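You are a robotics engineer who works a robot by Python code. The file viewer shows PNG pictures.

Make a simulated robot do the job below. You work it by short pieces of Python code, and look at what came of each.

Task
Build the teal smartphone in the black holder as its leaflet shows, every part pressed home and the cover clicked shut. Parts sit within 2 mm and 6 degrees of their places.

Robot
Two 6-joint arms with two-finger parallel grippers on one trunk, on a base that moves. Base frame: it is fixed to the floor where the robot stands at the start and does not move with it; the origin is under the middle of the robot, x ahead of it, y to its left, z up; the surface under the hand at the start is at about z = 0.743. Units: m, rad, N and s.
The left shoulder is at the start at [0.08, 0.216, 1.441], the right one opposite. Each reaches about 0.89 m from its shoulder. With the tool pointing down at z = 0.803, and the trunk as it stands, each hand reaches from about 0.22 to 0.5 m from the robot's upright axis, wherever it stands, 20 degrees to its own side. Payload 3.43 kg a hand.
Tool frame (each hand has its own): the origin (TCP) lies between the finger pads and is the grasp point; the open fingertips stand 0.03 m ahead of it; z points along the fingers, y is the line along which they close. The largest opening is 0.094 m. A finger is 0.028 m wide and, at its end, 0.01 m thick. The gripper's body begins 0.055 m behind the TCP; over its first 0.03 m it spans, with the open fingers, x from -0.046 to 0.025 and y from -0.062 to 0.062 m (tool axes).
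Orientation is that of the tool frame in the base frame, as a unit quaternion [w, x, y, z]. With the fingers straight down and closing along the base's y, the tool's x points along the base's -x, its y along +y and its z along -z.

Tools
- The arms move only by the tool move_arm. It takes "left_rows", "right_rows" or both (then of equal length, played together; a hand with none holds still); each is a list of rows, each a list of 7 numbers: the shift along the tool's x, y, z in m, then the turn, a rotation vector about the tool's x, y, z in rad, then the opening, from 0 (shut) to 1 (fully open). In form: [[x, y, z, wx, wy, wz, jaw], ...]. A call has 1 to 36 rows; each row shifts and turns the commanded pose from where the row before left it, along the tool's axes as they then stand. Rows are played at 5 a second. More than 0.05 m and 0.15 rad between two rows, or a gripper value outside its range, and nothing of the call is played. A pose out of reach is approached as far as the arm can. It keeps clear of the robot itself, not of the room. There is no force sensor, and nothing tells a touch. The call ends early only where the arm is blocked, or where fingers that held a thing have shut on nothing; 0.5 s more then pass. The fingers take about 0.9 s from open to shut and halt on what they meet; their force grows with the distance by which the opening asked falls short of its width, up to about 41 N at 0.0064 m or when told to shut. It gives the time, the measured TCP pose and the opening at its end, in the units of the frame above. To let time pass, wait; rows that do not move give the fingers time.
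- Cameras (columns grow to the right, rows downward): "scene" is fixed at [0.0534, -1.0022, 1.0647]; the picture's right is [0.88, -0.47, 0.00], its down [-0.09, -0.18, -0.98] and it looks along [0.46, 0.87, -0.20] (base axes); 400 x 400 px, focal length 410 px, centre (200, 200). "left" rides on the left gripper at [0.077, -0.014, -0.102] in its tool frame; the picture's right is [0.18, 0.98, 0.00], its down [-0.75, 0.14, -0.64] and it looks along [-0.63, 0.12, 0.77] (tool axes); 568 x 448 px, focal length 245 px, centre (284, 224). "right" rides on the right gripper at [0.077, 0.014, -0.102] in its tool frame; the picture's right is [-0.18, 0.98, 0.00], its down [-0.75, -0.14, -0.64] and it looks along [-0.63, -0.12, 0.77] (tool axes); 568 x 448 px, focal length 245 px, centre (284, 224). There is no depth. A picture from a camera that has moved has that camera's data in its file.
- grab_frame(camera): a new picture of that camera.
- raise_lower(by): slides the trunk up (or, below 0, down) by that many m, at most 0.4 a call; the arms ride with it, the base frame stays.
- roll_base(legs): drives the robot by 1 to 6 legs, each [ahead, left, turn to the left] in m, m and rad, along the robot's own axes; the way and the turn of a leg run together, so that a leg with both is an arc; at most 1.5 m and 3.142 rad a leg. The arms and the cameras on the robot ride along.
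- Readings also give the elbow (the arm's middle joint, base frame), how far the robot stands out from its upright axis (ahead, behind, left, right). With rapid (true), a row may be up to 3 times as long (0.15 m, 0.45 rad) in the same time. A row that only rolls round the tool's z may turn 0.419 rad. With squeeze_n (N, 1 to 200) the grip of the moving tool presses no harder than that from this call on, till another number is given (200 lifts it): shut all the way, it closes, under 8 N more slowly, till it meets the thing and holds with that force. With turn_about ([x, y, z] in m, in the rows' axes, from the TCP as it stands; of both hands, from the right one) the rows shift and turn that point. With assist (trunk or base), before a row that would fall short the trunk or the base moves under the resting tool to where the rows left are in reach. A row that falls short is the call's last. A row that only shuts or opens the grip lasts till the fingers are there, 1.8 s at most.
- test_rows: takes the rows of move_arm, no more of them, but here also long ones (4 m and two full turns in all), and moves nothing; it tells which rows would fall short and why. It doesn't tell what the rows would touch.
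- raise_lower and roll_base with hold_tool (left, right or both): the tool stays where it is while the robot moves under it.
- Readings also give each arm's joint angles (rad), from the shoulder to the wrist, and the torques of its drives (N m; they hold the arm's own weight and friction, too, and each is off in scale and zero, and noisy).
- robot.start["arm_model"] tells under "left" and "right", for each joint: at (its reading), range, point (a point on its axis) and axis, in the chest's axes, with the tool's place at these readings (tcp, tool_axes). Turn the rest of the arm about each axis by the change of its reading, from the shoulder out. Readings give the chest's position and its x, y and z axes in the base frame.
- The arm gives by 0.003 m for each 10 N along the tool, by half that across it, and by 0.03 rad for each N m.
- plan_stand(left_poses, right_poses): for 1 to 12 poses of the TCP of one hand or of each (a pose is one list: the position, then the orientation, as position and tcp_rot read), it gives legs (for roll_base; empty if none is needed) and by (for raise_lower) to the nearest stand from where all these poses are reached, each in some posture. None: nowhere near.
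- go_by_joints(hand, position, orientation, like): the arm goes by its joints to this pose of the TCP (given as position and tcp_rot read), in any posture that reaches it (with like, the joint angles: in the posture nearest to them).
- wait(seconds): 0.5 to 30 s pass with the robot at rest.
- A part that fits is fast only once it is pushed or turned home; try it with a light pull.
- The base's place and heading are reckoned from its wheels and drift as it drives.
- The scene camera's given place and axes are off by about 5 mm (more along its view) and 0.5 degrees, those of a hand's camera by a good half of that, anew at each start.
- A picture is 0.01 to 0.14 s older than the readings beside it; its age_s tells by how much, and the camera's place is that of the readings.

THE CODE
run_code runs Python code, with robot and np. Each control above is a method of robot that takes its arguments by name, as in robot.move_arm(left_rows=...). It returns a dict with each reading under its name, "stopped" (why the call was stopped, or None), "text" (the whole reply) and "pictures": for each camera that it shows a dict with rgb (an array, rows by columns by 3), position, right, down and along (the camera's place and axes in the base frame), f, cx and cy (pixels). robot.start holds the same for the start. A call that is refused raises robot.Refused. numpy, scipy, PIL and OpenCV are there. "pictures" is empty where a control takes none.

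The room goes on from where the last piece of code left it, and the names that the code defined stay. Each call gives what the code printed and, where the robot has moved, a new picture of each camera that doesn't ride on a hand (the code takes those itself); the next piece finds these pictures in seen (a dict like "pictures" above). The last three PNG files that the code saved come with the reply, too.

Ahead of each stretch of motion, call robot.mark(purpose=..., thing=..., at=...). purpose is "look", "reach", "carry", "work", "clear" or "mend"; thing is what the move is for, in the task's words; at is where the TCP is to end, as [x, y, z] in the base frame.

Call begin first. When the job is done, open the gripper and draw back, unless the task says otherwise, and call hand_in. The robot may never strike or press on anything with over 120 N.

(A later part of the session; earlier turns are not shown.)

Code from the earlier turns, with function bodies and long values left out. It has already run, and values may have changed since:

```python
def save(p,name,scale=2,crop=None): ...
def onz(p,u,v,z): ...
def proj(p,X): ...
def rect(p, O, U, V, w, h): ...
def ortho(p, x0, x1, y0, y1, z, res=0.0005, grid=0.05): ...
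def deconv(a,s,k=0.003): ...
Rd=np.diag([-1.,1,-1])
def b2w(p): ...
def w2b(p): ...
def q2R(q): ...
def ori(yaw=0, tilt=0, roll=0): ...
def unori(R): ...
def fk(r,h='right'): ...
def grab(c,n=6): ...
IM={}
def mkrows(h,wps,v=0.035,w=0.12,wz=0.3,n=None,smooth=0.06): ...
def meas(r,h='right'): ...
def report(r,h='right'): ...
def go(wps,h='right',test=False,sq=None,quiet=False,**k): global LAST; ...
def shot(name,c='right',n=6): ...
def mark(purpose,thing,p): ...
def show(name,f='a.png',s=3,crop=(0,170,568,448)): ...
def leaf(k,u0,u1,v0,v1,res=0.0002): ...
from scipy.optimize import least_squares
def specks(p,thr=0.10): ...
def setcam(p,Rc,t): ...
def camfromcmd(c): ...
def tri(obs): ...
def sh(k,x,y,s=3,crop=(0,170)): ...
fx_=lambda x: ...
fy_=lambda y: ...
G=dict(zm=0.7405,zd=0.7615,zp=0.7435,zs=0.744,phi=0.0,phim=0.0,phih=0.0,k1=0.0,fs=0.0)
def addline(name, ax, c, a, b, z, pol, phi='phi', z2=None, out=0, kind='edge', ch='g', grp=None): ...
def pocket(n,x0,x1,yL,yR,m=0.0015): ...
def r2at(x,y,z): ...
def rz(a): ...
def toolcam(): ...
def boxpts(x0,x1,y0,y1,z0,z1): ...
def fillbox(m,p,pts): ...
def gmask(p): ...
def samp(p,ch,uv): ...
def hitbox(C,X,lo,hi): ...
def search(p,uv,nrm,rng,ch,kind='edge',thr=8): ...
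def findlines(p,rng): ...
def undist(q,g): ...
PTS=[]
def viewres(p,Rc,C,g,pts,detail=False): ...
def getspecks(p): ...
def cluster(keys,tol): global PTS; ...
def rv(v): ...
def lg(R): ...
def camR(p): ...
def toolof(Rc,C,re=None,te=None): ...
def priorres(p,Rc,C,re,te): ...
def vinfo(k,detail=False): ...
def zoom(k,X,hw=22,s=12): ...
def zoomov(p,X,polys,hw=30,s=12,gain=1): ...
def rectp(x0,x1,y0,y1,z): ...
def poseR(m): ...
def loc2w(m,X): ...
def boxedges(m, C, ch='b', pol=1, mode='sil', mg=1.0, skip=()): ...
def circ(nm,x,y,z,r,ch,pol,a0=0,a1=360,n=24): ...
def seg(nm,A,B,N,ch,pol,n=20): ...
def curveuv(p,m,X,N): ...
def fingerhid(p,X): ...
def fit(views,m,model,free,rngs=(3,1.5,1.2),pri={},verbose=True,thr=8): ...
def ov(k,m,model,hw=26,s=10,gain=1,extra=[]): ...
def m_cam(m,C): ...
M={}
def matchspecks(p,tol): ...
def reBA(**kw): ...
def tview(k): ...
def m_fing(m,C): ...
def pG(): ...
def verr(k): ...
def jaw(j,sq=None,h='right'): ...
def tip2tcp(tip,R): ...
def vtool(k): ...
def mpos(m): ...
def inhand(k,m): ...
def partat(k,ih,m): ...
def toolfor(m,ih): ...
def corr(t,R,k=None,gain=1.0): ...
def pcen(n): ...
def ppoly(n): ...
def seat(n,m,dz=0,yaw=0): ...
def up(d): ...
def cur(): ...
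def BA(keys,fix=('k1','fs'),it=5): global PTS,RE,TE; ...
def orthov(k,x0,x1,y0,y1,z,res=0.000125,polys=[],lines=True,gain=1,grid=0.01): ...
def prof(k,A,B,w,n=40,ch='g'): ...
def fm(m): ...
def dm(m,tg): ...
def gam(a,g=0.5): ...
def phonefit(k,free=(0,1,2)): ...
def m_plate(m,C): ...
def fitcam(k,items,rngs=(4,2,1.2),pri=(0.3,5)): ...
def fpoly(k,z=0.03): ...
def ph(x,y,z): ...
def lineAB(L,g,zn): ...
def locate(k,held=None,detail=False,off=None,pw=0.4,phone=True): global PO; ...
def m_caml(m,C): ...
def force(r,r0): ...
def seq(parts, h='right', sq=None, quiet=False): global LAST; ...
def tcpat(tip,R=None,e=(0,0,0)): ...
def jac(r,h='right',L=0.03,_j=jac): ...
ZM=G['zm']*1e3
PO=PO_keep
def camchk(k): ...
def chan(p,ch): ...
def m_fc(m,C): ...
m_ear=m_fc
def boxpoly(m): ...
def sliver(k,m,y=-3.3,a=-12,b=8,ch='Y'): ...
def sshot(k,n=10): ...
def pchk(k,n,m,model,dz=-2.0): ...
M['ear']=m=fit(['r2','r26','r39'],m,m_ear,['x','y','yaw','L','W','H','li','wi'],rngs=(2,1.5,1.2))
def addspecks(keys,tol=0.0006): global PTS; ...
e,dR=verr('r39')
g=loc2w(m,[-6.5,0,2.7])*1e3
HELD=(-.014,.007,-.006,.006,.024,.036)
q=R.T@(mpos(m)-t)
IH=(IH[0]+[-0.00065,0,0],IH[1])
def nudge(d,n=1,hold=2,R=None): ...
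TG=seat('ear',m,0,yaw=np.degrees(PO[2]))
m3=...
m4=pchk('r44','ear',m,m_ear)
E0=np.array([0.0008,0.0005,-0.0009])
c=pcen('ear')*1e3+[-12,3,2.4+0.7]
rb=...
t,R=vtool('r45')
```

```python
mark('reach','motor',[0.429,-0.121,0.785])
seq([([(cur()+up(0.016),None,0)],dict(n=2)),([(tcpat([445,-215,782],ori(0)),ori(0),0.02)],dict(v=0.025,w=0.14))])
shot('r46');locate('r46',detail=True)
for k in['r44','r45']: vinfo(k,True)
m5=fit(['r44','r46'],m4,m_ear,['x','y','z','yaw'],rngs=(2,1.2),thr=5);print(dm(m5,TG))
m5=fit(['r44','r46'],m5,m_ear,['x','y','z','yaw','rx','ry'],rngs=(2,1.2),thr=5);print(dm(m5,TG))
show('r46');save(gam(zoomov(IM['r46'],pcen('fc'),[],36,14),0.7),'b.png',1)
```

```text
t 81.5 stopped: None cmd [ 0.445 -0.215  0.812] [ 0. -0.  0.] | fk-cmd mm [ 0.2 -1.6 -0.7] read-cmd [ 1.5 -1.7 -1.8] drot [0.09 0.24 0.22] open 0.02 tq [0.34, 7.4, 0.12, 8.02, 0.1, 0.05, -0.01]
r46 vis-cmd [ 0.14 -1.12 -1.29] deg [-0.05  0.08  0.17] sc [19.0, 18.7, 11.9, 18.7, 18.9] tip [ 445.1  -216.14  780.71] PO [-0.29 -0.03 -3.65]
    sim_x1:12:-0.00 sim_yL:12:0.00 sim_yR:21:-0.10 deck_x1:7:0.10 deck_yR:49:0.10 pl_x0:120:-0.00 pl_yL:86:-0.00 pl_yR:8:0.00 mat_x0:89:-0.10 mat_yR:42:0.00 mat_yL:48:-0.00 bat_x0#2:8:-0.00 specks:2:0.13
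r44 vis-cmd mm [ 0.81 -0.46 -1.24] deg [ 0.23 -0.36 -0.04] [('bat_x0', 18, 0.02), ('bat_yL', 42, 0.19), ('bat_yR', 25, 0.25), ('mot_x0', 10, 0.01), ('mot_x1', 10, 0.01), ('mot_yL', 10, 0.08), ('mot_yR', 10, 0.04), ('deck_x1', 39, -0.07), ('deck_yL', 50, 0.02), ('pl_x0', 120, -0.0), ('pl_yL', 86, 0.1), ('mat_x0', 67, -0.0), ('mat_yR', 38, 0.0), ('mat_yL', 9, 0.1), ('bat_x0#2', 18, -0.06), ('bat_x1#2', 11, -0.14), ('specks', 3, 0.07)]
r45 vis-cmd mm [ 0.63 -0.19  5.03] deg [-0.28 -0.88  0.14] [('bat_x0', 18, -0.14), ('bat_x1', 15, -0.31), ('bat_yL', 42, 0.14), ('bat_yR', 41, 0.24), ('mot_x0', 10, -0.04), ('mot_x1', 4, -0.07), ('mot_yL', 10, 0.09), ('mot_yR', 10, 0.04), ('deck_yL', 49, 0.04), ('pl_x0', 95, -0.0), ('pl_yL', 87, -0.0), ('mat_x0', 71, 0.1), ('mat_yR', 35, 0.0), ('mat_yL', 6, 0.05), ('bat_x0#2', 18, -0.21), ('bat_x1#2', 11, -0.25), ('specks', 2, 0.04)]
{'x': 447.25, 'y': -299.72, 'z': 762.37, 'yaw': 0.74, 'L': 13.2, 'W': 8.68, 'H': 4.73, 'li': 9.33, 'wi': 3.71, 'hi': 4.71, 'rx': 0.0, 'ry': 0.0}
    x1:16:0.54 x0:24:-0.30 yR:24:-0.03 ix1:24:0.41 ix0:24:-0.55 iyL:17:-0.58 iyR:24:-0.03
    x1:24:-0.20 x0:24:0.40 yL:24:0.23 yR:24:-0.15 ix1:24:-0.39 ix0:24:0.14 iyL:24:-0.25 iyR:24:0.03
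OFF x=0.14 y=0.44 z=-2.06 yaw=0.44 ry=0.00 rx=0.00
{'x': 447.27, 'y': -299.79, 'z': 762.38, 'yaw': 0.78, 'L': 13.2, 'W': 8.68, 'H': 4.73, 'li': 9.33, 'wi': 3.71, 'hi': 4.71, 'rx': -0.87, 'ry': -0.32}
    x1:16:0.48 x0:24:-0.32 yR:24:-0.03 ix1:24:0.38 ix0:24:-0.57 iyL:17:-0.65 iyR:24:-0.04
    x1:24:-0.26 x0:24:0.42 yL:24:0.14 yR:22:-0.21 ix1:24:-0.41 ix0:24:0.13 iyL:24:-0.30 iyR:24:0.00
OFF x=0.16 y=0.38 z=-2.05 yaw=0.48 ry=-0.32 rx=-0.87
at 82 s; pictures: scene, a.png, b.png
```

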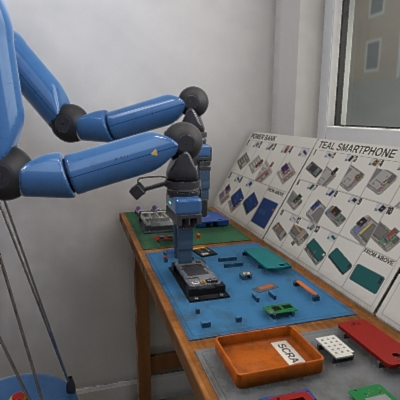

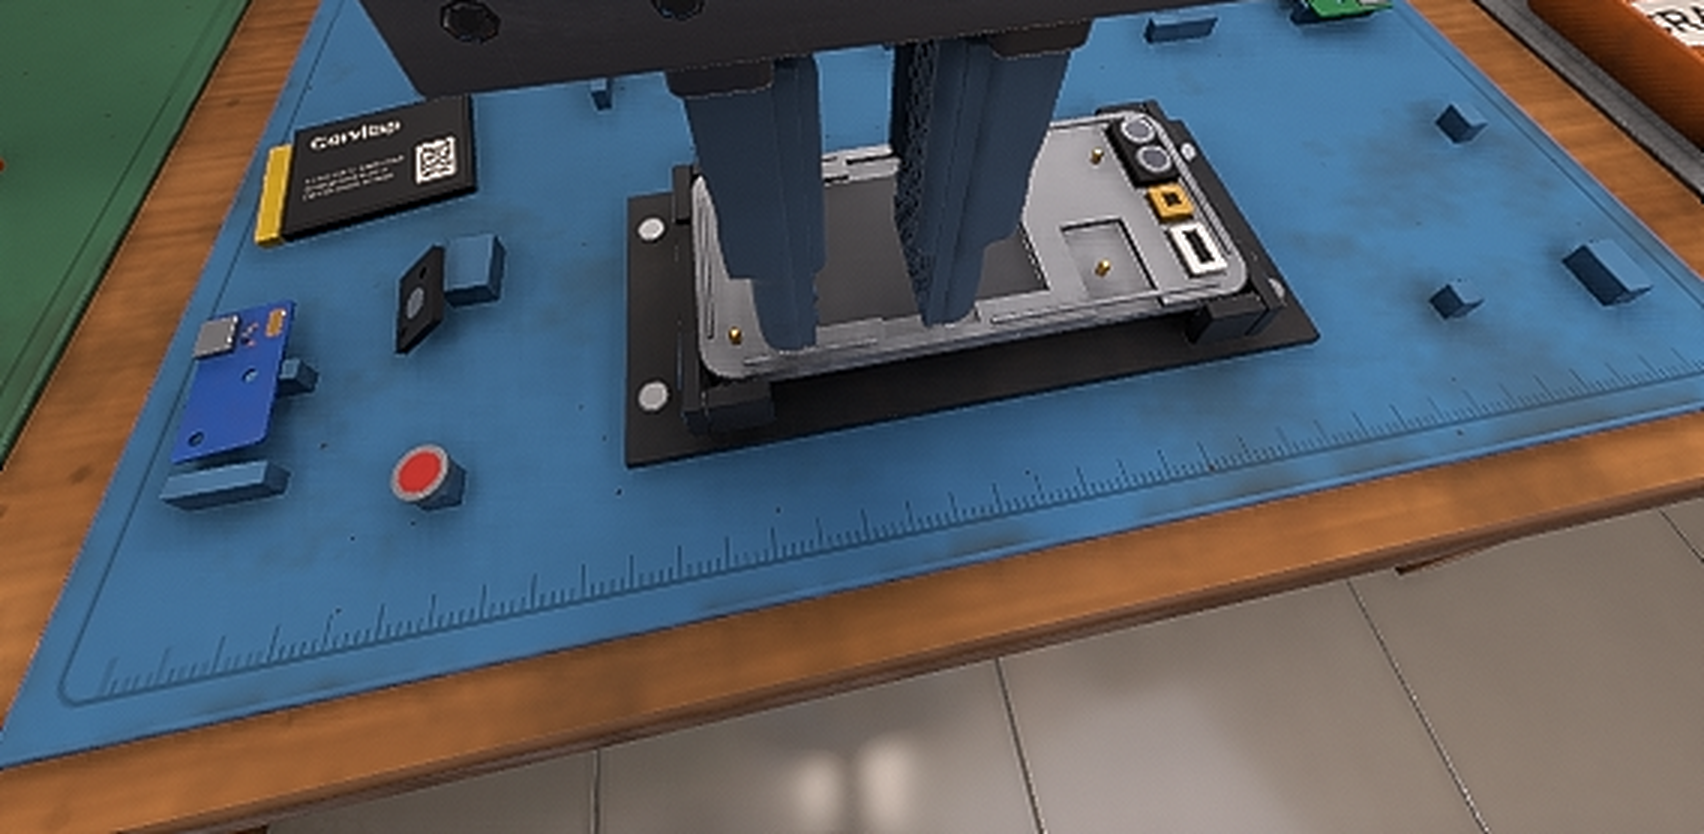

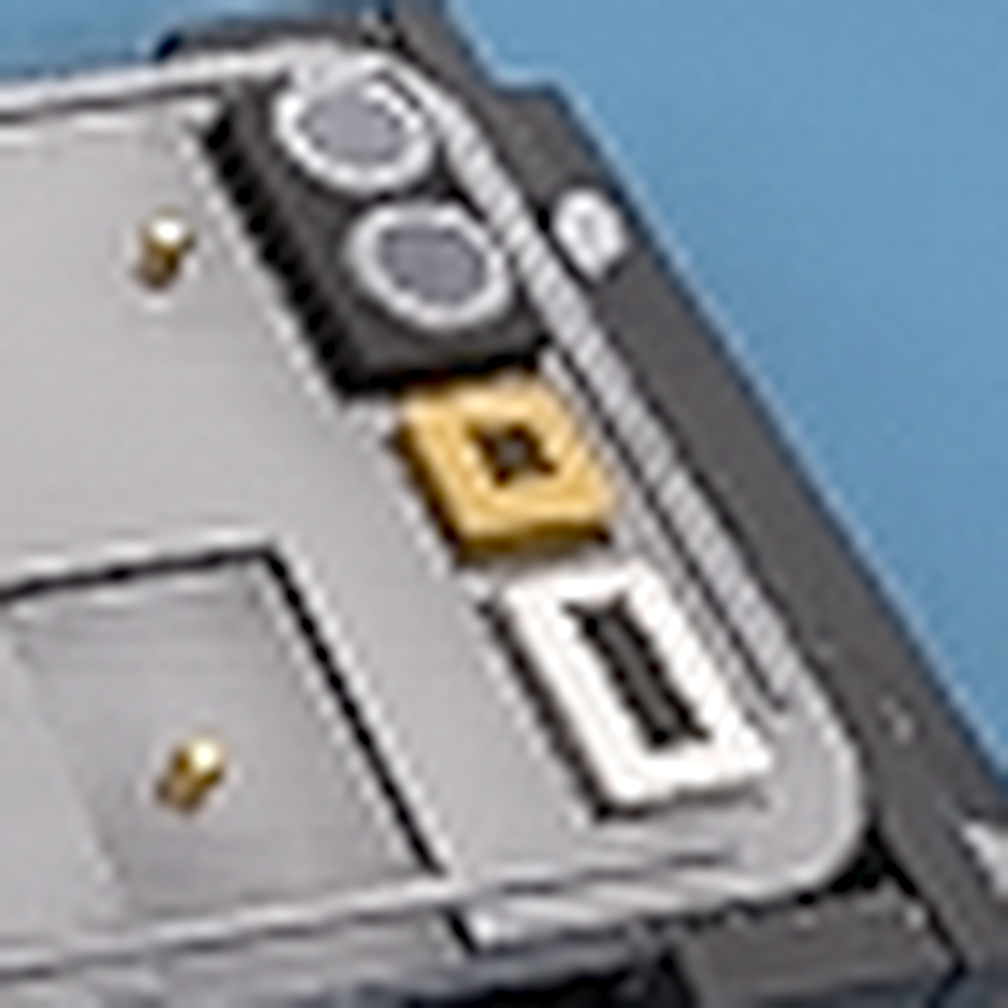

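```python
def allkeys(): return [k for k in IM if k[0]=='r' and 'sp' in IM[k] and k not in('r12','r12b','r16')]
addspecks(allkeys())
def m_mot(m,C): return circ('red',0,0,m['H']+0.1,m['ri'],'Y',1)+circ('rim',0,0,m['H'],m['r'],'Y',-1)
M['mot']=m=fit(['r0','r1','r46'],dict(x=429.5,y=-120.5,z=ZM+8.3,yaw=0,H=4.8,ri=4,r=5.3,L=10.4,W=10.4),m_mot,['x','y','H','ri','r'],rngs=(3,2,1.2))
R=ori(0);g=loc2w(m,[5,0,m['H']])*1e3
seq([([(tcpat(g+[0,-6,22],R),R,0.02),(tcpat(g+[0,0,4.5],R),R,0.02)],dict(v=0.02,w=0.14)),2])
shot('r47');locate('r47',detail=True)
M['mot']=m=fit(['r1','r46','r47'],m,m_mot,['x','y','H','ri','r'],rngs=(2,1.2))
show('r47');save(np.hstack([gam(ov(k,m,m_mot,20,14,extra=[(loc2w(m,circ('',0,0,0,5.2,0,0)[0][1]),(0,255,0))]),0.7) for k in['r46','r47']]),'b.png',1)
```

```text
specks 29
{'x': 429.03, 'y': -121.08, 'z': 751.9, 'yaw': 0.0, 'H': 5.34, 'ri': 3.97, 'r': 5.54, 'L': 10.4, 'W': 10.4}
    red:24:-0.19 rim:24:0.09
    red:24:-0.10 rim:24:0.00
    red:24:0.16 rim:24:-0.01
t 83.4 stopped: None cmd [ 0.434  -0.1211  0.7917] [ 0. -0.  0.] | fk-cmd mm [ 0.3 -0.2 -1.5] read-cmd [ 1.   0.5 -1.5] drot [0.22 0.14 0.22] open 0.02 tq [0.45, 7.12, 0.12, 8.68, 0.12, -0.03, -0.02]
r47 vis-cmd [ 0.13 -0.44 -1.58] deg [ 0.05 -0.07  0.15] sc [14.6, 14.7, 14.8, 14.4] tip [ 434.2  -121.49  760.17] PO [-0.37  0.03 -3.87]
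    bat_x0:18:-0.00 bat_yL:31:0.10 bat_yR:45:-0.20 sim_x1:16:-0.10 sim_yL:21:0.10 sim_yR:21:-0.20 deck_yR:38:0.30 pl_x0:120:-0.00 pl_yR:3:0.10 mat_x0:62:-0.00 mat_yL:41:0.00 bat_x0#2:18:0.05
{'x': 429.14, 'y': -120.93, 'z': 751.9, 'yaw': 0.0, 'H': 5.06, 'ri': 4.07, 'r': 5.56, 'L': 10.4, 'W': 10.4}
    red:24:-0.20 rim:24:-0.02
    red:24:-0.01 rim:24:-0.01
    red:24:0.09 rim:24:0.04
at 83 s; pictures: scene, a.png, b.png
```

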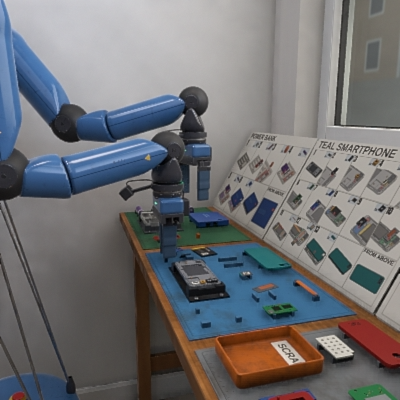

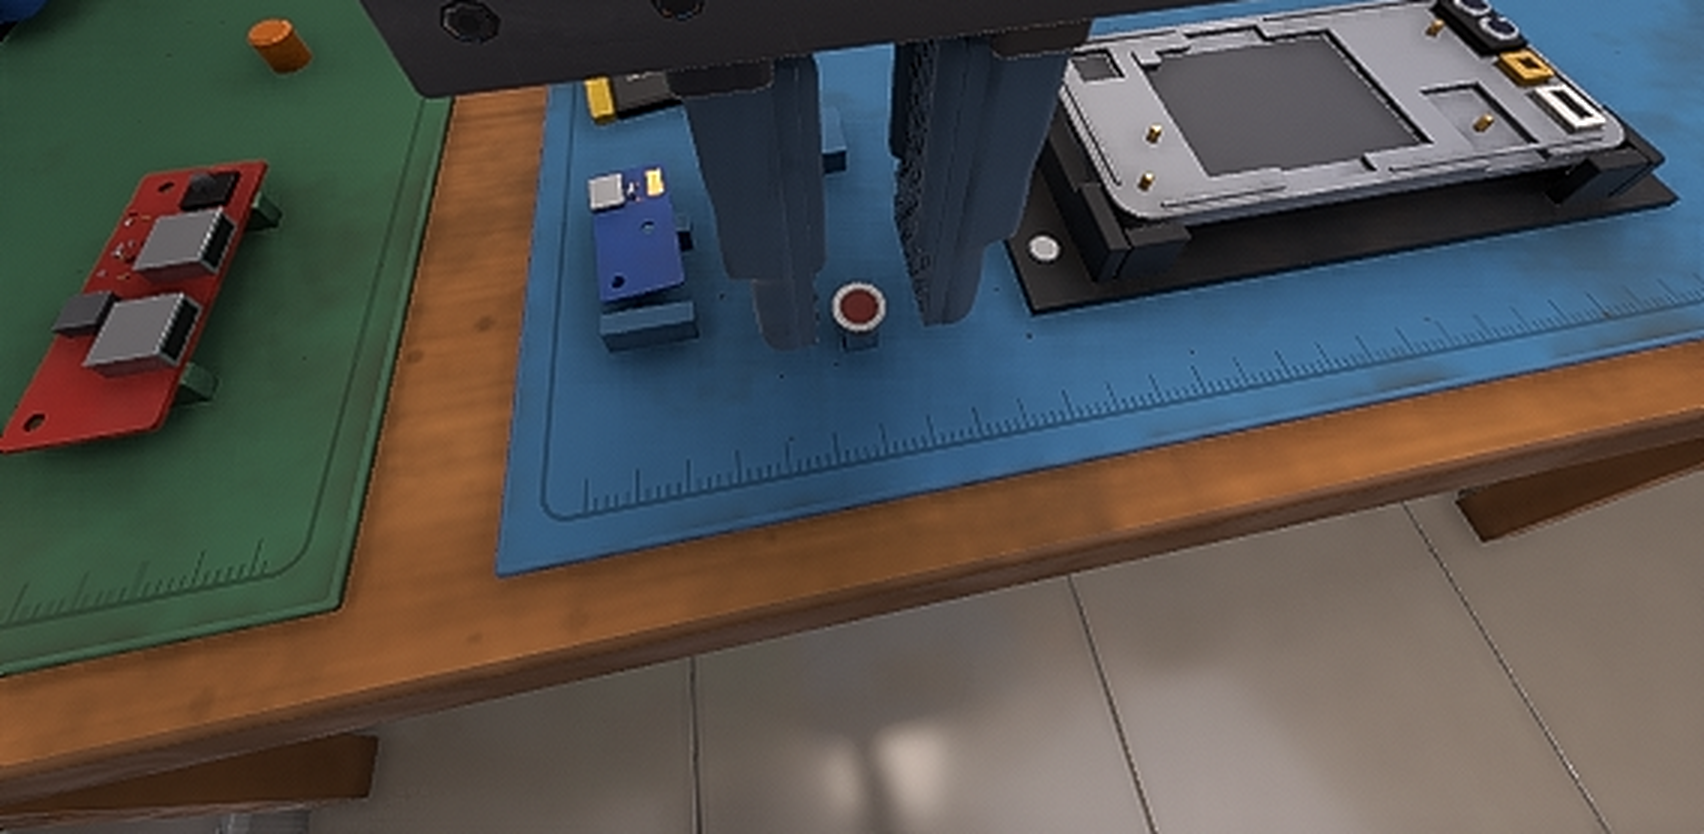

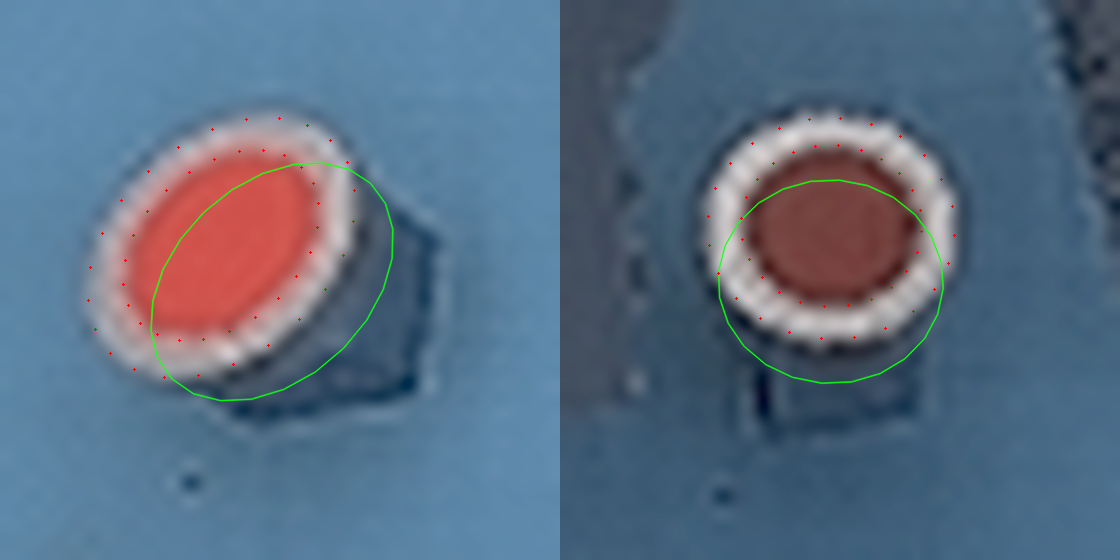

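```python
addspecks(allkeys())
m=dict(m,z=752.2,H=m['z']+m['H']-752.2);M['mot']=m
e,dR=verr('r47');e[1]=-0.0001;R=ori(0);g=loc2w(m,[4.5,0,m['H']-1.6])*1e3
seq([([(tcpat(g,R,e),R,0.015)],dict(n=2)),1])
jaw(0,sq=6);shot('r48');HELD=(-.002,.012,-.006,.006,.024,.036);locate('r48',held=HELD)
def m_motr(m,C): return circ('red',0,0,m['H']+0.1,m['ri'],'Y',1,n=40)
m2=fit(['r48'],m,m_motr,['x','y'],rngs=(2,1.2),thr=5);IH=inhand('r48',m2);IH=(IH[0],Rd.copy())
TG=seat('mot',m,0);t,R=toolfor(dict(TG,z=TG['z']+1.2,yaw=0),IH);t=t-[0.0004,0.0003,-0.001]
mark('carry','motor',t-up(0.002))
seq([([(cur()+up(0.010),None,None),(cur()+[0.008,-0.012,0.025],None,None),(t+up(0.012),R,None)],dict(v=0.02)),([(t,R,None)],dict(n=3)),3])
shot('r49');locate('r49',held=HELD,off={'mot'},detail=True);TG=seat('mot',m,0);m3=fit(['r49'],partat('r49',IH,m),m_motr,['x','y'],rngs=(2,1.2),thr=5);inhand('r49',m3);print(dm(m3,TG))
save(np.hstack([gam(ov(k,mm,m_mot,22,16,extra=[(ppoly('mot'),(255,255,0))]),0.7) for k,mm in[('r48',m2),('r49',m3)]]),'a.png',1)
```

```text
specks 29
t 84.1 stopped: None cmd [ 0.4335 -0.1208  0.7869] [ 0. -0.  0.] | fk-cmd mm [ 1.  -0.5 -1.2] read-cmd [ 0.7 -1.3 -0.7] drot [0.22 0.14 0.22] open 0.0149 tq [0.1, 7.08, 0.11, 8.37, 0.01, 0.1, -0.01]
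t 85.2 stopped: None cmd [ 0.4335 -0.1208  0.7869] [ 0. -0.  0.] | fk-cmd mm [ 0.1 -0.7 -1.2] read-cmd [-0.3 -0.9 -1.3] drot [0.2  0.25 0.22] open 0.01 tq [0.14, 8.05, 0.21, 8.12, 0.04, 0.11, -0.01]
r48 vis-cmd [ 0.26 -0.56 -1.49] deg [-0.01 -0.05  0.09] sc [15.1, 14.6, 14.9, 14.8] tip [ 433.75 -121.4   755.45] PO [-0.39  0.11 -4.1 ]
{'x': 429.92, 'y': -121.65, 'z': 752.2, 'yaw': 0.0, 'H': 4.77, 'ri': 4.07, 'r': 5.56, 'L': 10.4, 'W': 10.4}
    red:26:0.01
inhand mm [ 3.84 -0.25 33.25] ypr [-0.09  0.05  0.01]
t 87.8 stopped: None cmd [ 0.4868 -0.1934  0.7999] [ 0. -0.  0.] | fk-cmd mm [-0.9 -0.4 -1.3] read-cmd [-1.3 -1.4 -2.1] drot [ 0.14 -0.22  0.22] open 0.01 tq [0.05, 9.71, 0.14, 8.73, 0.0, -0.01, 0.01]
r49 vis-cmd [-0.35 -0.   -1.02] deg [ 0.03 -0.12  0.16] sc [25.8, 25.9, 25.8, 25.6, 25.5] tip [ 486.47 -193.37  768.85] PO [-0.3  -0.03 -2.73]
    bat_x0:18:0.05 bat_x1:18:-0.00 bat_yL:30:-0.00 bat_yR:49:0.00 sim_yL:21:0.10 sim_yR:21:-0.10 deck_x1:63:0.10 deck_yR:50:0.20 pl_x0:120:-0.10 pl_yL:85:-0.00 mat_x0:46:0.25 mat_yR:24:-0.10 mat_yL:55:-0.00 bat_x0#2:18:-0.05 specks:7:0.08
{'x': 482.67, 'y': -193.64, 'z': 765.6, 'yaw': 0.16, 'H': 4.77, 'ri': 4.07, 'r': 5.56, 'L': 10.4, 'W': 10.4, 'ry': -0.12, 'rx': 0.03}
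    red:26:0.05
inhand mm [ 3.81 -0.26 33.25] ypr [ 0.  0. -0.]
OFF x=-0.66 y=-0.19 z=1.17 yaw=-0.20 ry=-0.12 rx=0.03
at 88 s; pictures: scene, a.png
```

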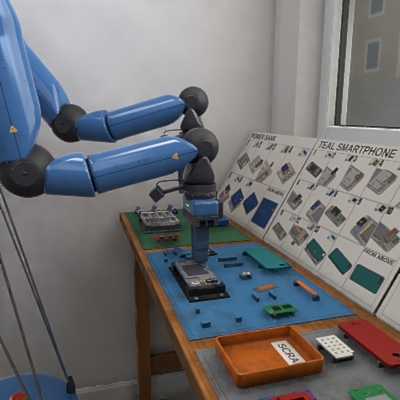

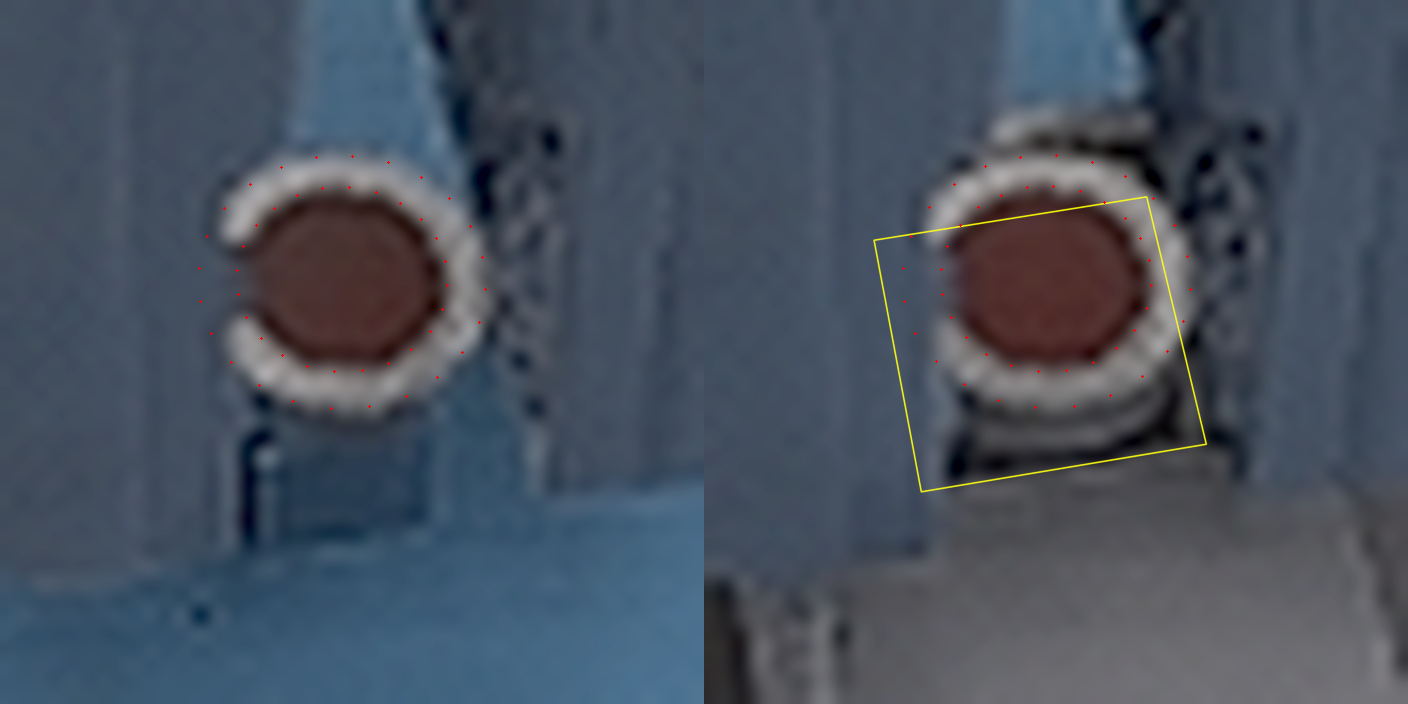

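```python
nudge([0.95,0.15,-0.4]);shot('r50');locate('r50',held=HELD,off={'mot'});TG=seat('mot',m,0);m3=partat('r50',IH,m);print(dm(m3,TG))
if -0.1<m3['x']-TG['x']<0.48 and abs(m3['y']-TG['y'])<0.4:
    ra=nudge([0,0,TG['z']-m3['z']-1.15],n=2,hold=1);print(force(ra,IM['r49']['read']))
    shot('r51');locate('r51',held=HELD,off={'mot'});m3=partat('r51',IH,m);print(dm(m3,TG))
    save(gam(ov('r51',m3,m_mot,22,16,extra=[(ppoly('mot'),(255,255,0))]),0.7),'a.png',1)
```

```text
t 88.5 stopped: None cmd [ 0.4877 -0.1932  0.7995] [ 0. -0.  0.] | fk-cmd mm [-0.2 -0.5 -0.8] read-cmd [ 0.5 -0.2 -1.5] drot [ 0.14 -0.22  0.22] open 0.01 tq [0.06, 10.03, 0.07, 8.54, 0.01, -0.04, 0.01]
r50 vis-cmd [-0.05 -0.47 -0.96] deg [ 0.03 -0.16  0.15] sc [24.3, 24.3, 24.1, 24.0, 24.3] tip [ 487.74 -193.69  768.52] PO [-0.28 -0.01 -2.66]
OFF x=0.56 y=-0.52 z=0.83 yaw=-0.20 ry=-0.17 rx=0.03
at 89 s; pictures: scene
```

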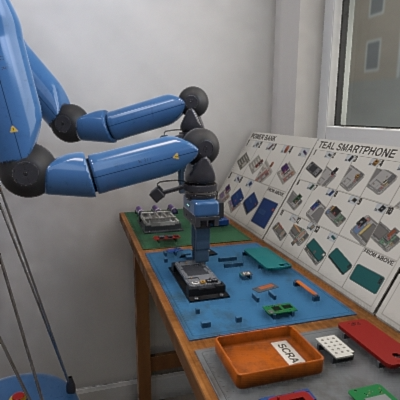

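```python
p0=cur();ra=seq([([(p0+[-0.0003,0.00045,-0.0001],None,None)],dict(n=1)),1,([(p0+[-0.0003,0.00045,-0.0019],None,None)],dict(n=2)),1]);print(force(ra,IM['r50']['read']))
shot('r51');locate('r51',held=HELD,off={'mot'});m3=fit(['r51'],partat('r51',IH,m),m_motr,['x','y'],rngs=(2,1.2),thr=5);inhand('r51',m3);TG=seat('mot',m,0);print(dm(m3,TG))
save(gam(ov('r51',m3,m_mot,22,16,extra=[(ppoly('mot'),(255,255,0))]),0.7),'a.png',1)
```

```text
t 89.6 stopped: None cmd [ 0.4874 -0.1928  0.7976] [ 0. -0.  0.] | fk-cmd mm [ 0.4 -0.3 -0.4] read-cmd [ 2.  -0.5 -0.8] drot [ 0.14 -0.22  0.22] open 0.01 tq [0.13, 9.58, 0.18, 8.44, 0.03, -0.04, 0.0]
[ 0.1 -0.   0.6]
r51 vis-cmd [ 0.62 -0.47 -0.58] deg [ 0.04 -0.18  0.15] sc [26.1, 26.2, 25.0, 26.3, 26.2] tip [ 488.12 -193.23  766.99] PO [-0.29 -0.06 -2.46]
{'x': 484.29, 'y': -193.52, 'z': 763.73, 'yaw': 0.15, 'H': 4.77, 'ri': 4.07, 'r': 5.56, 'L': 10.4, 'W': 10.4, 'ry': -0.18, 'rx': 0.04}
    red:26:0.08
inhand mm [ 3.85 -0.28 33.25] ypr [ 0.  0. -0.]
OFF x=0.95 y=-0.04 z=-0.70 yaw=-0.20 ry=-0.18 rx=0.04
at 90 s; pictures: scene, a.png
```

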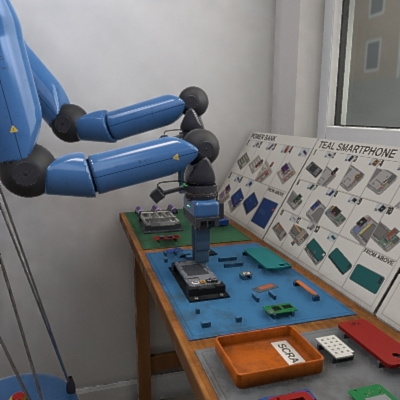

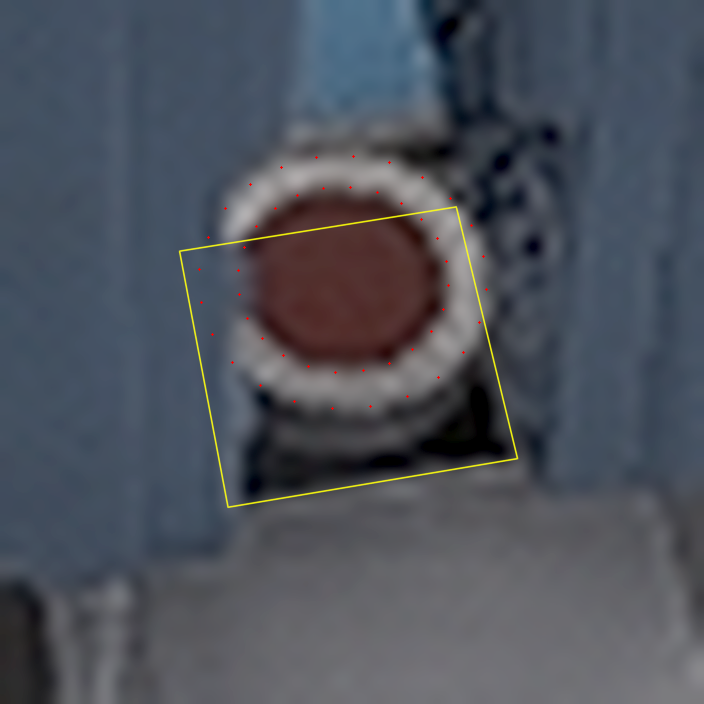

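```python
p0=cur();ra=seq([([(p0+[-0.0008,0,0.0001],None,None)],dict(n=1)),1,([(p0+[-0.0008,0,-0.0006],None,None)],dict(n=1)),1]);print(force(ra,IM['r50']['read']))
shot('r52');locate('r52',held=HELD,off={'mot'});m3=fit(['r52'],partat('r52',IH,m),m_motr,['x','y'],rngs=(2,1.2),thr=5);inhand('r52',m3);TG=seat('mot',m,0);print(dm(m3,TG))
for k in['r48','r49','r51','r52']: sliver(k,partat(k,IH,m),0,-12,-4)
save(np.hstack([gam(zoom(tview(k),[0.005,0,0.032],16,16),0.6) for k in['r49','r51','r52']]),'a.png',1)
```

```text
t 90.5 stopped: None cmd [ 0.4866 -0.1928  0.797 ] [ 0. -0.  0.] | fk-cmd mm [ 0.4 -0.3 -0.6] read-cmd [ 1.  -0.1 -0.9] drot [ 0.14 -0.22  0.22] open 0.01 tq [0.2, 10.58, 0.11, 8.06, 0.03, 0.01, 0.0]
[-0.4  0.   0.8]
r52 vis-cmd [ 0.59 -0.21 -0.6 ] deg [ 0.02 -0.15  0.17] sc [22.8, 23.0, 22.9, 23.5, 23.4] tip [ 487.28 -192.98  766.38] PO [-0.27 -0.05 -2.33]
{'x': 483.46, 'y': -193.27, 'z': 763.12, 'yaw': 0.17, 'H': 4.77, 'ri': 4.07, 'r': 5.56, 'L': 10.4, 'W': 10.4, 'ry': -0.15, 'rx': 0.02}
    red:26:0.08
inhand mm [ 3.83 -0.28 33.25] ypr [ 0.  0. -0.]
OFF x=0.11 y=0.19 z=-1.31 yaw=-0.18 ry=-0.15 rx=0.02
r48 Y -12:48 -11.5:47 -11:43 -10.5:32 -10:29 -9.5:33 -9:34 -8.5:33 -8:32 -7.5:32 -7:32 -6.5:27 -6:42 -5.5:75 -5:96 -4.5:92 -4:58
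r49 Y -12:60 -11.5:55 -11:52 -10.5:49 -10:49 -9.5:45 -9:42 -8.5:55 -8:28 -7.5:12 -7:52 -6.5:46 -6:38 -5.5:62 -5:91 -4.5:92 -4:58
r51 Y -12:67 -11.5:60 -11:56 -10.5:57 -10:52 -9.5:58 -9:69 -8.5:32 -8:-1 -7.5:14 -7:46 -6.5:34 -6:39 -5.5:72 -5:89 -4.5:92 -4:60
r52 Y -12:72 -11.5:67 -11:63 -10.5:59 -10:55 -9.5:53 -9:51 -8.5:50 -8:42 -7.5:35 -7:38 -6.5:33 -6:43 -5.5:72 -5:94 -4.5:94 -4:58
at 91 s; pictures: scene, a.png
```

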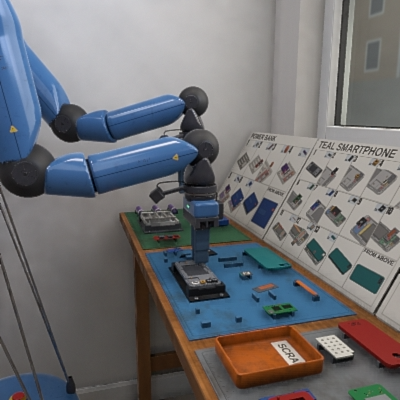

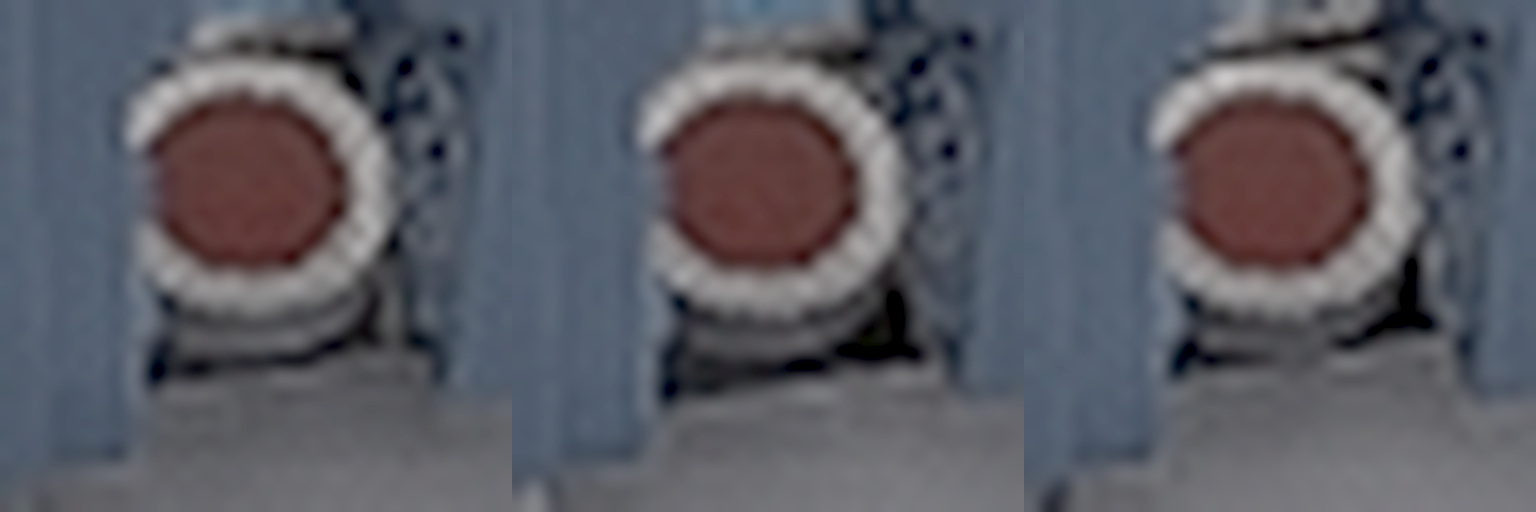

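```python
jaw(0.016,sq=20);shot('r53');locate('r53',held=HELD,off={'mot'});m=dict(m,H=4.3);M['mot']=m;m4=pchk('r53','mot',m,m_mot)
save(gam(ov('r53',m4,m_mot,hw=22,s=12,extra=[(ppoly('mot'),(0,255,0))]),0.6),'a.png',1)
save(np.hstack([orthov(k,0.53,0.595,-0.43,-0.385,0.7535,0.00009,lines=False) for k in['r2','r8','r9']]),'b.png',1)
```

```text
t 91.3 stopped: None cmd [ 0.4866 -0.1928  0.797 ] [ 0. -0.  0.] | fk-cmd mm [ 0.4 -0.3 -0.6] read-cmd [ 0.9 -0.3 -0.9] drot [ 0.13 -0.1   0.22] open 0.0159 tq [-0.16, 10.0, 0.1, 8.14, 0.06, 0.01, 0.01]
r53 vis-cmd [ 0.42 -0.3  -0.62] deg [ 0.03 -0.13  0.17] sc [23.9, 23.8, 23.9, 23.8, 23.9] tip [ 487.1  -193.07  766.36] PO [-0.32  0.26 -0.64]
r53 mot OFF x=-0.14 y=0.01 z=-2.00 yaw=0.00 ry=0.00 rx=0.00
at 91 s; pictures: scene, a.png, b.png
```

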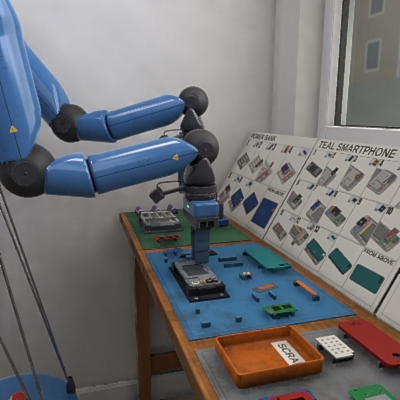

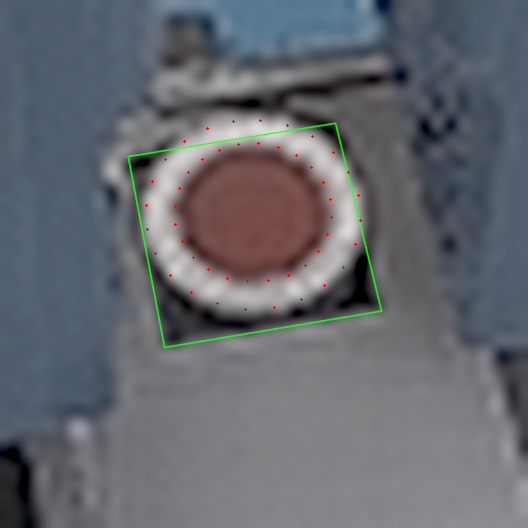

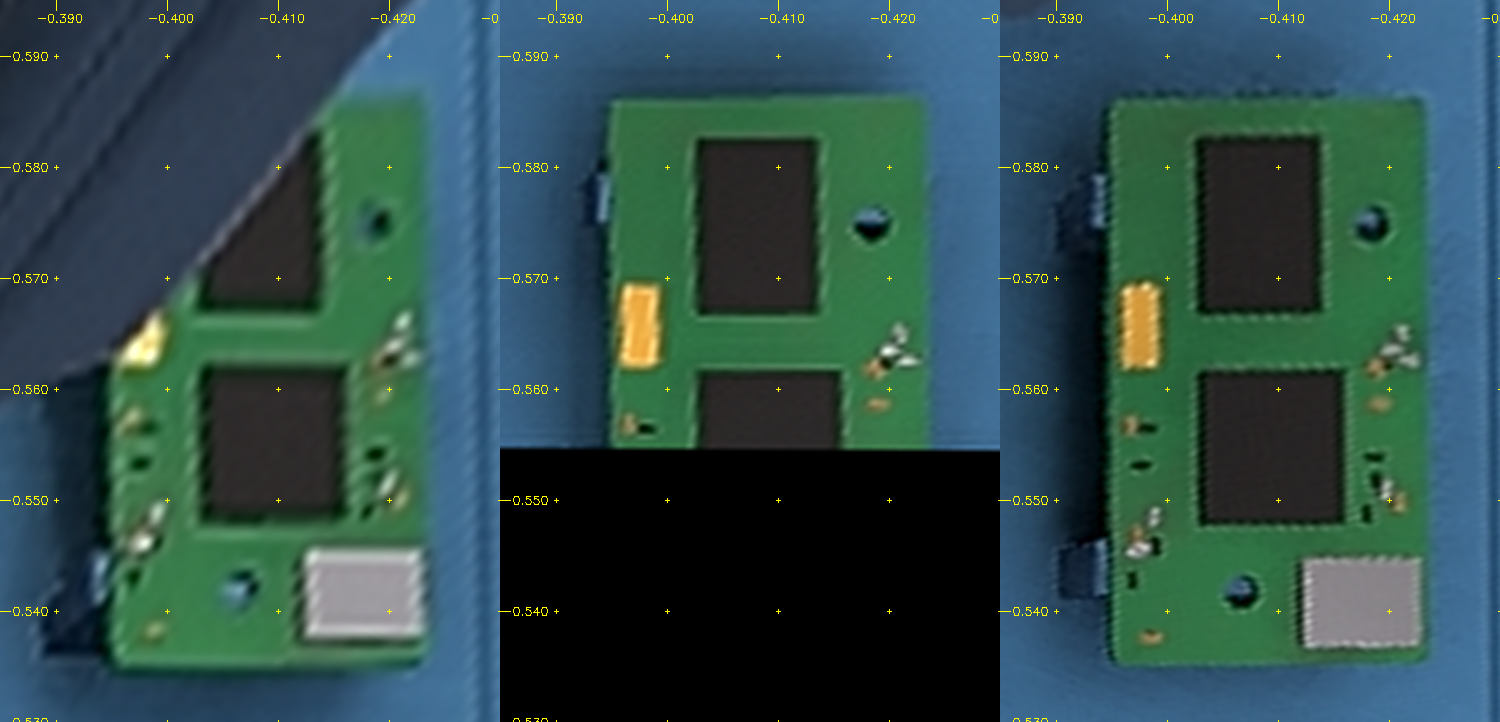

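```python
E0=np.array([0.0005,-0.0003,-0.0006]);R=ori(0,3);c=pcen('mot')*1e3+[12,-3,2.3+0.7]
mark('work','motor',tcpat(c,R,e=E0))
rb=seq([([(tcpat(c+[-3,1,3.5],R,e=E0),R,None)],dict(n=2)),([(tcpat(c+[0,0,3.5],R,e=E0),None,0)],dict(n=1)),2,([(tcpat(c+[0,0,-5],R,e=E0),None,0)],dict(n=3)),2],sq=20)
print(force(rb,IM['r53']['read']));shot('r54');LASTERR=np.array([0.0006,-0.0003,0.004]);OFF={'cam','fc','ear','mot'};locate('r54',held=HELD,pw=0.2,detail=True)
t,R=vtool('r54');print('edge',(t+R@[0.014,0,0.03])*1e3)
PINS=dict(A=[478.9,-287.0],B=[446.1,-275.1],C=[457.0,-196.6],D=[444.0,-188.8])
def pinfit(n,keys):
    global PO
    keep=PO.copy();P_=np.array(PINS[n])*1e-3
    for it in range(3):
        A=[];b=[]
        for k in keys:
            p=IM[k];PO=p.get('po',np.zeros(3));X=ph(*P_,G['zd']+0.002);uv=proj(p,X)
            if not(8<uv[0]<560 and 8<uv[1]<440) or fingerhid(p,X+np.array([[0,0,0],[.003,.003,0],[-.003,-.003,0],[.003,-.003,0],[-.003,.003,0]])).any(): continue
            d=(X-p['position'])[:2];d/=np.linalg.norm(d);nr=np.array([-d[1],d[0]])
            s=np.linspace(-2.6,2.6,27)*1e-3;l=np.linspace(-1.2,1.2,9)*1e-3
            g=X+s[:,None,None]*np.r_[nr,0]+l[None,:,None]*np.r_[d,0];v=samp(p,'B',proj(p,g)).mean(1);v2=samp(p,'r',proj(p,g)).mean(1)
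            bg=np.linspace(v[:4].mean(),v[-4:].mean(),27)
            if abs(bg[0]-bg[-1])>25: continue
            w=np.clip(1-v/bg-0.1,0,0.35)
            if w.sum()<1.5: continue
            A.append(nr);b.append((w*s).sum()/w.sum())
        A=np.array(A);b=np.array(b);x=least_squares(lambda x:(A@x*1e-3-b)*1e3,[0,0],loss='soft_l1',f_scale=0.1);P_=P_+x.x*1e-3
    PO=keep;PINS[n]=list(P_*1e3);print(n,(P_*1e3).round(2),len(b),'rms',x.fun.std().round(2),np.linalg.svd(A)[1].round(1))
for n in 'ABCD': pinfit(n,['r1','r2','r3','r11','r13','r21','r27','r29','r30','r39','r40','r41','r46','r47','r48','r49','r53'])
def pinpoly(n,h=4.8,r=1.25):
    b=ph(*np.array(PINS[n])*1e-3,G['zd']);c=circ('',0,0,0,r,0,0)[0][1]*1e-3
    return [(b+c,(0,255,0)),(np.array([b,b+up(h*1e-3)]),(255,0,0))]
def pinview(k,n):
    global PO
    keep=PO;PO=IM[k].get('po',np.zeros(3));im=zoomov(IM[k],pinpoly(n)[1][0].mean(0),pinpoly(n),9,16);PO=keep;return im
save(np.vstack([np.hstack([pinview(k,n) for k in ks]) for n,ks in[('A',['r2','r3','r21','r39','r49']),('B',['r2','r27','r21','r39','r49']),('C',['r2','r3','r30','r41','r47']),('D',['r2','r46','r30','r49','r47'])]]),'a.png',1)
```

```text
t 93.4 stopped: None cmd [ 0.4931 -0.1958  0.793 ] [0. 3. 0.] | fk-cmd mm [ 2.4 -0.1  3.9] read-cmd [0.5 0.3 4. ] drot [0.05 0.24 0.22] open 0.0 tq [-0.02, 7.28, 0.09, 4.84, 0.16, 0.39, 0.0]
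[-2.2 -0.3 11.1]
r54 vis-cmd [ 0.83 -0.21  3.95] deg [0.05 0.22 0.23] sc [6.1, 27.2, 27.2, 27.6, 27.2] tip [ 495.42 -196.01  766.97] PO [-0.36  0.29 -0.59]
    bat_x0:18:-0.00 bat_x1:18:-0.00 bat_yL:39:0.00 bat_yR:49:0.00 sim_yL:21:0.00 sim_yR:21:-0.10 deck_x1:73:-0.00 deck_yL:48:0.00 deck_yR:49:0.10 pl_x0:120:-0.00 pl_yL:86:0.00 pl_x1#3:8:0.10 mat_x0:21:0.40 mat_yR:18:-0.05 mat_yL:54:0.00 bat_x0#2:18:-0.00 bat_x1#2:4:0.05 specks:5:0.09
edge [ 481.4396 -196.0617  766.2953]
A [ 478.86 -287.19] 10 rms 0.06 [2.4 2. ]
B [ 445.99 -275.28] 13 rms 0.04 [2.9 2.1]
C [ 456.9  -196.47] 9 rms 0.04 [2.2 2.1]
D [ 443.95 -188.5 ] 8 rms 0.05 [2. 2.]
at 93 s; pictures: scene, a.png
```

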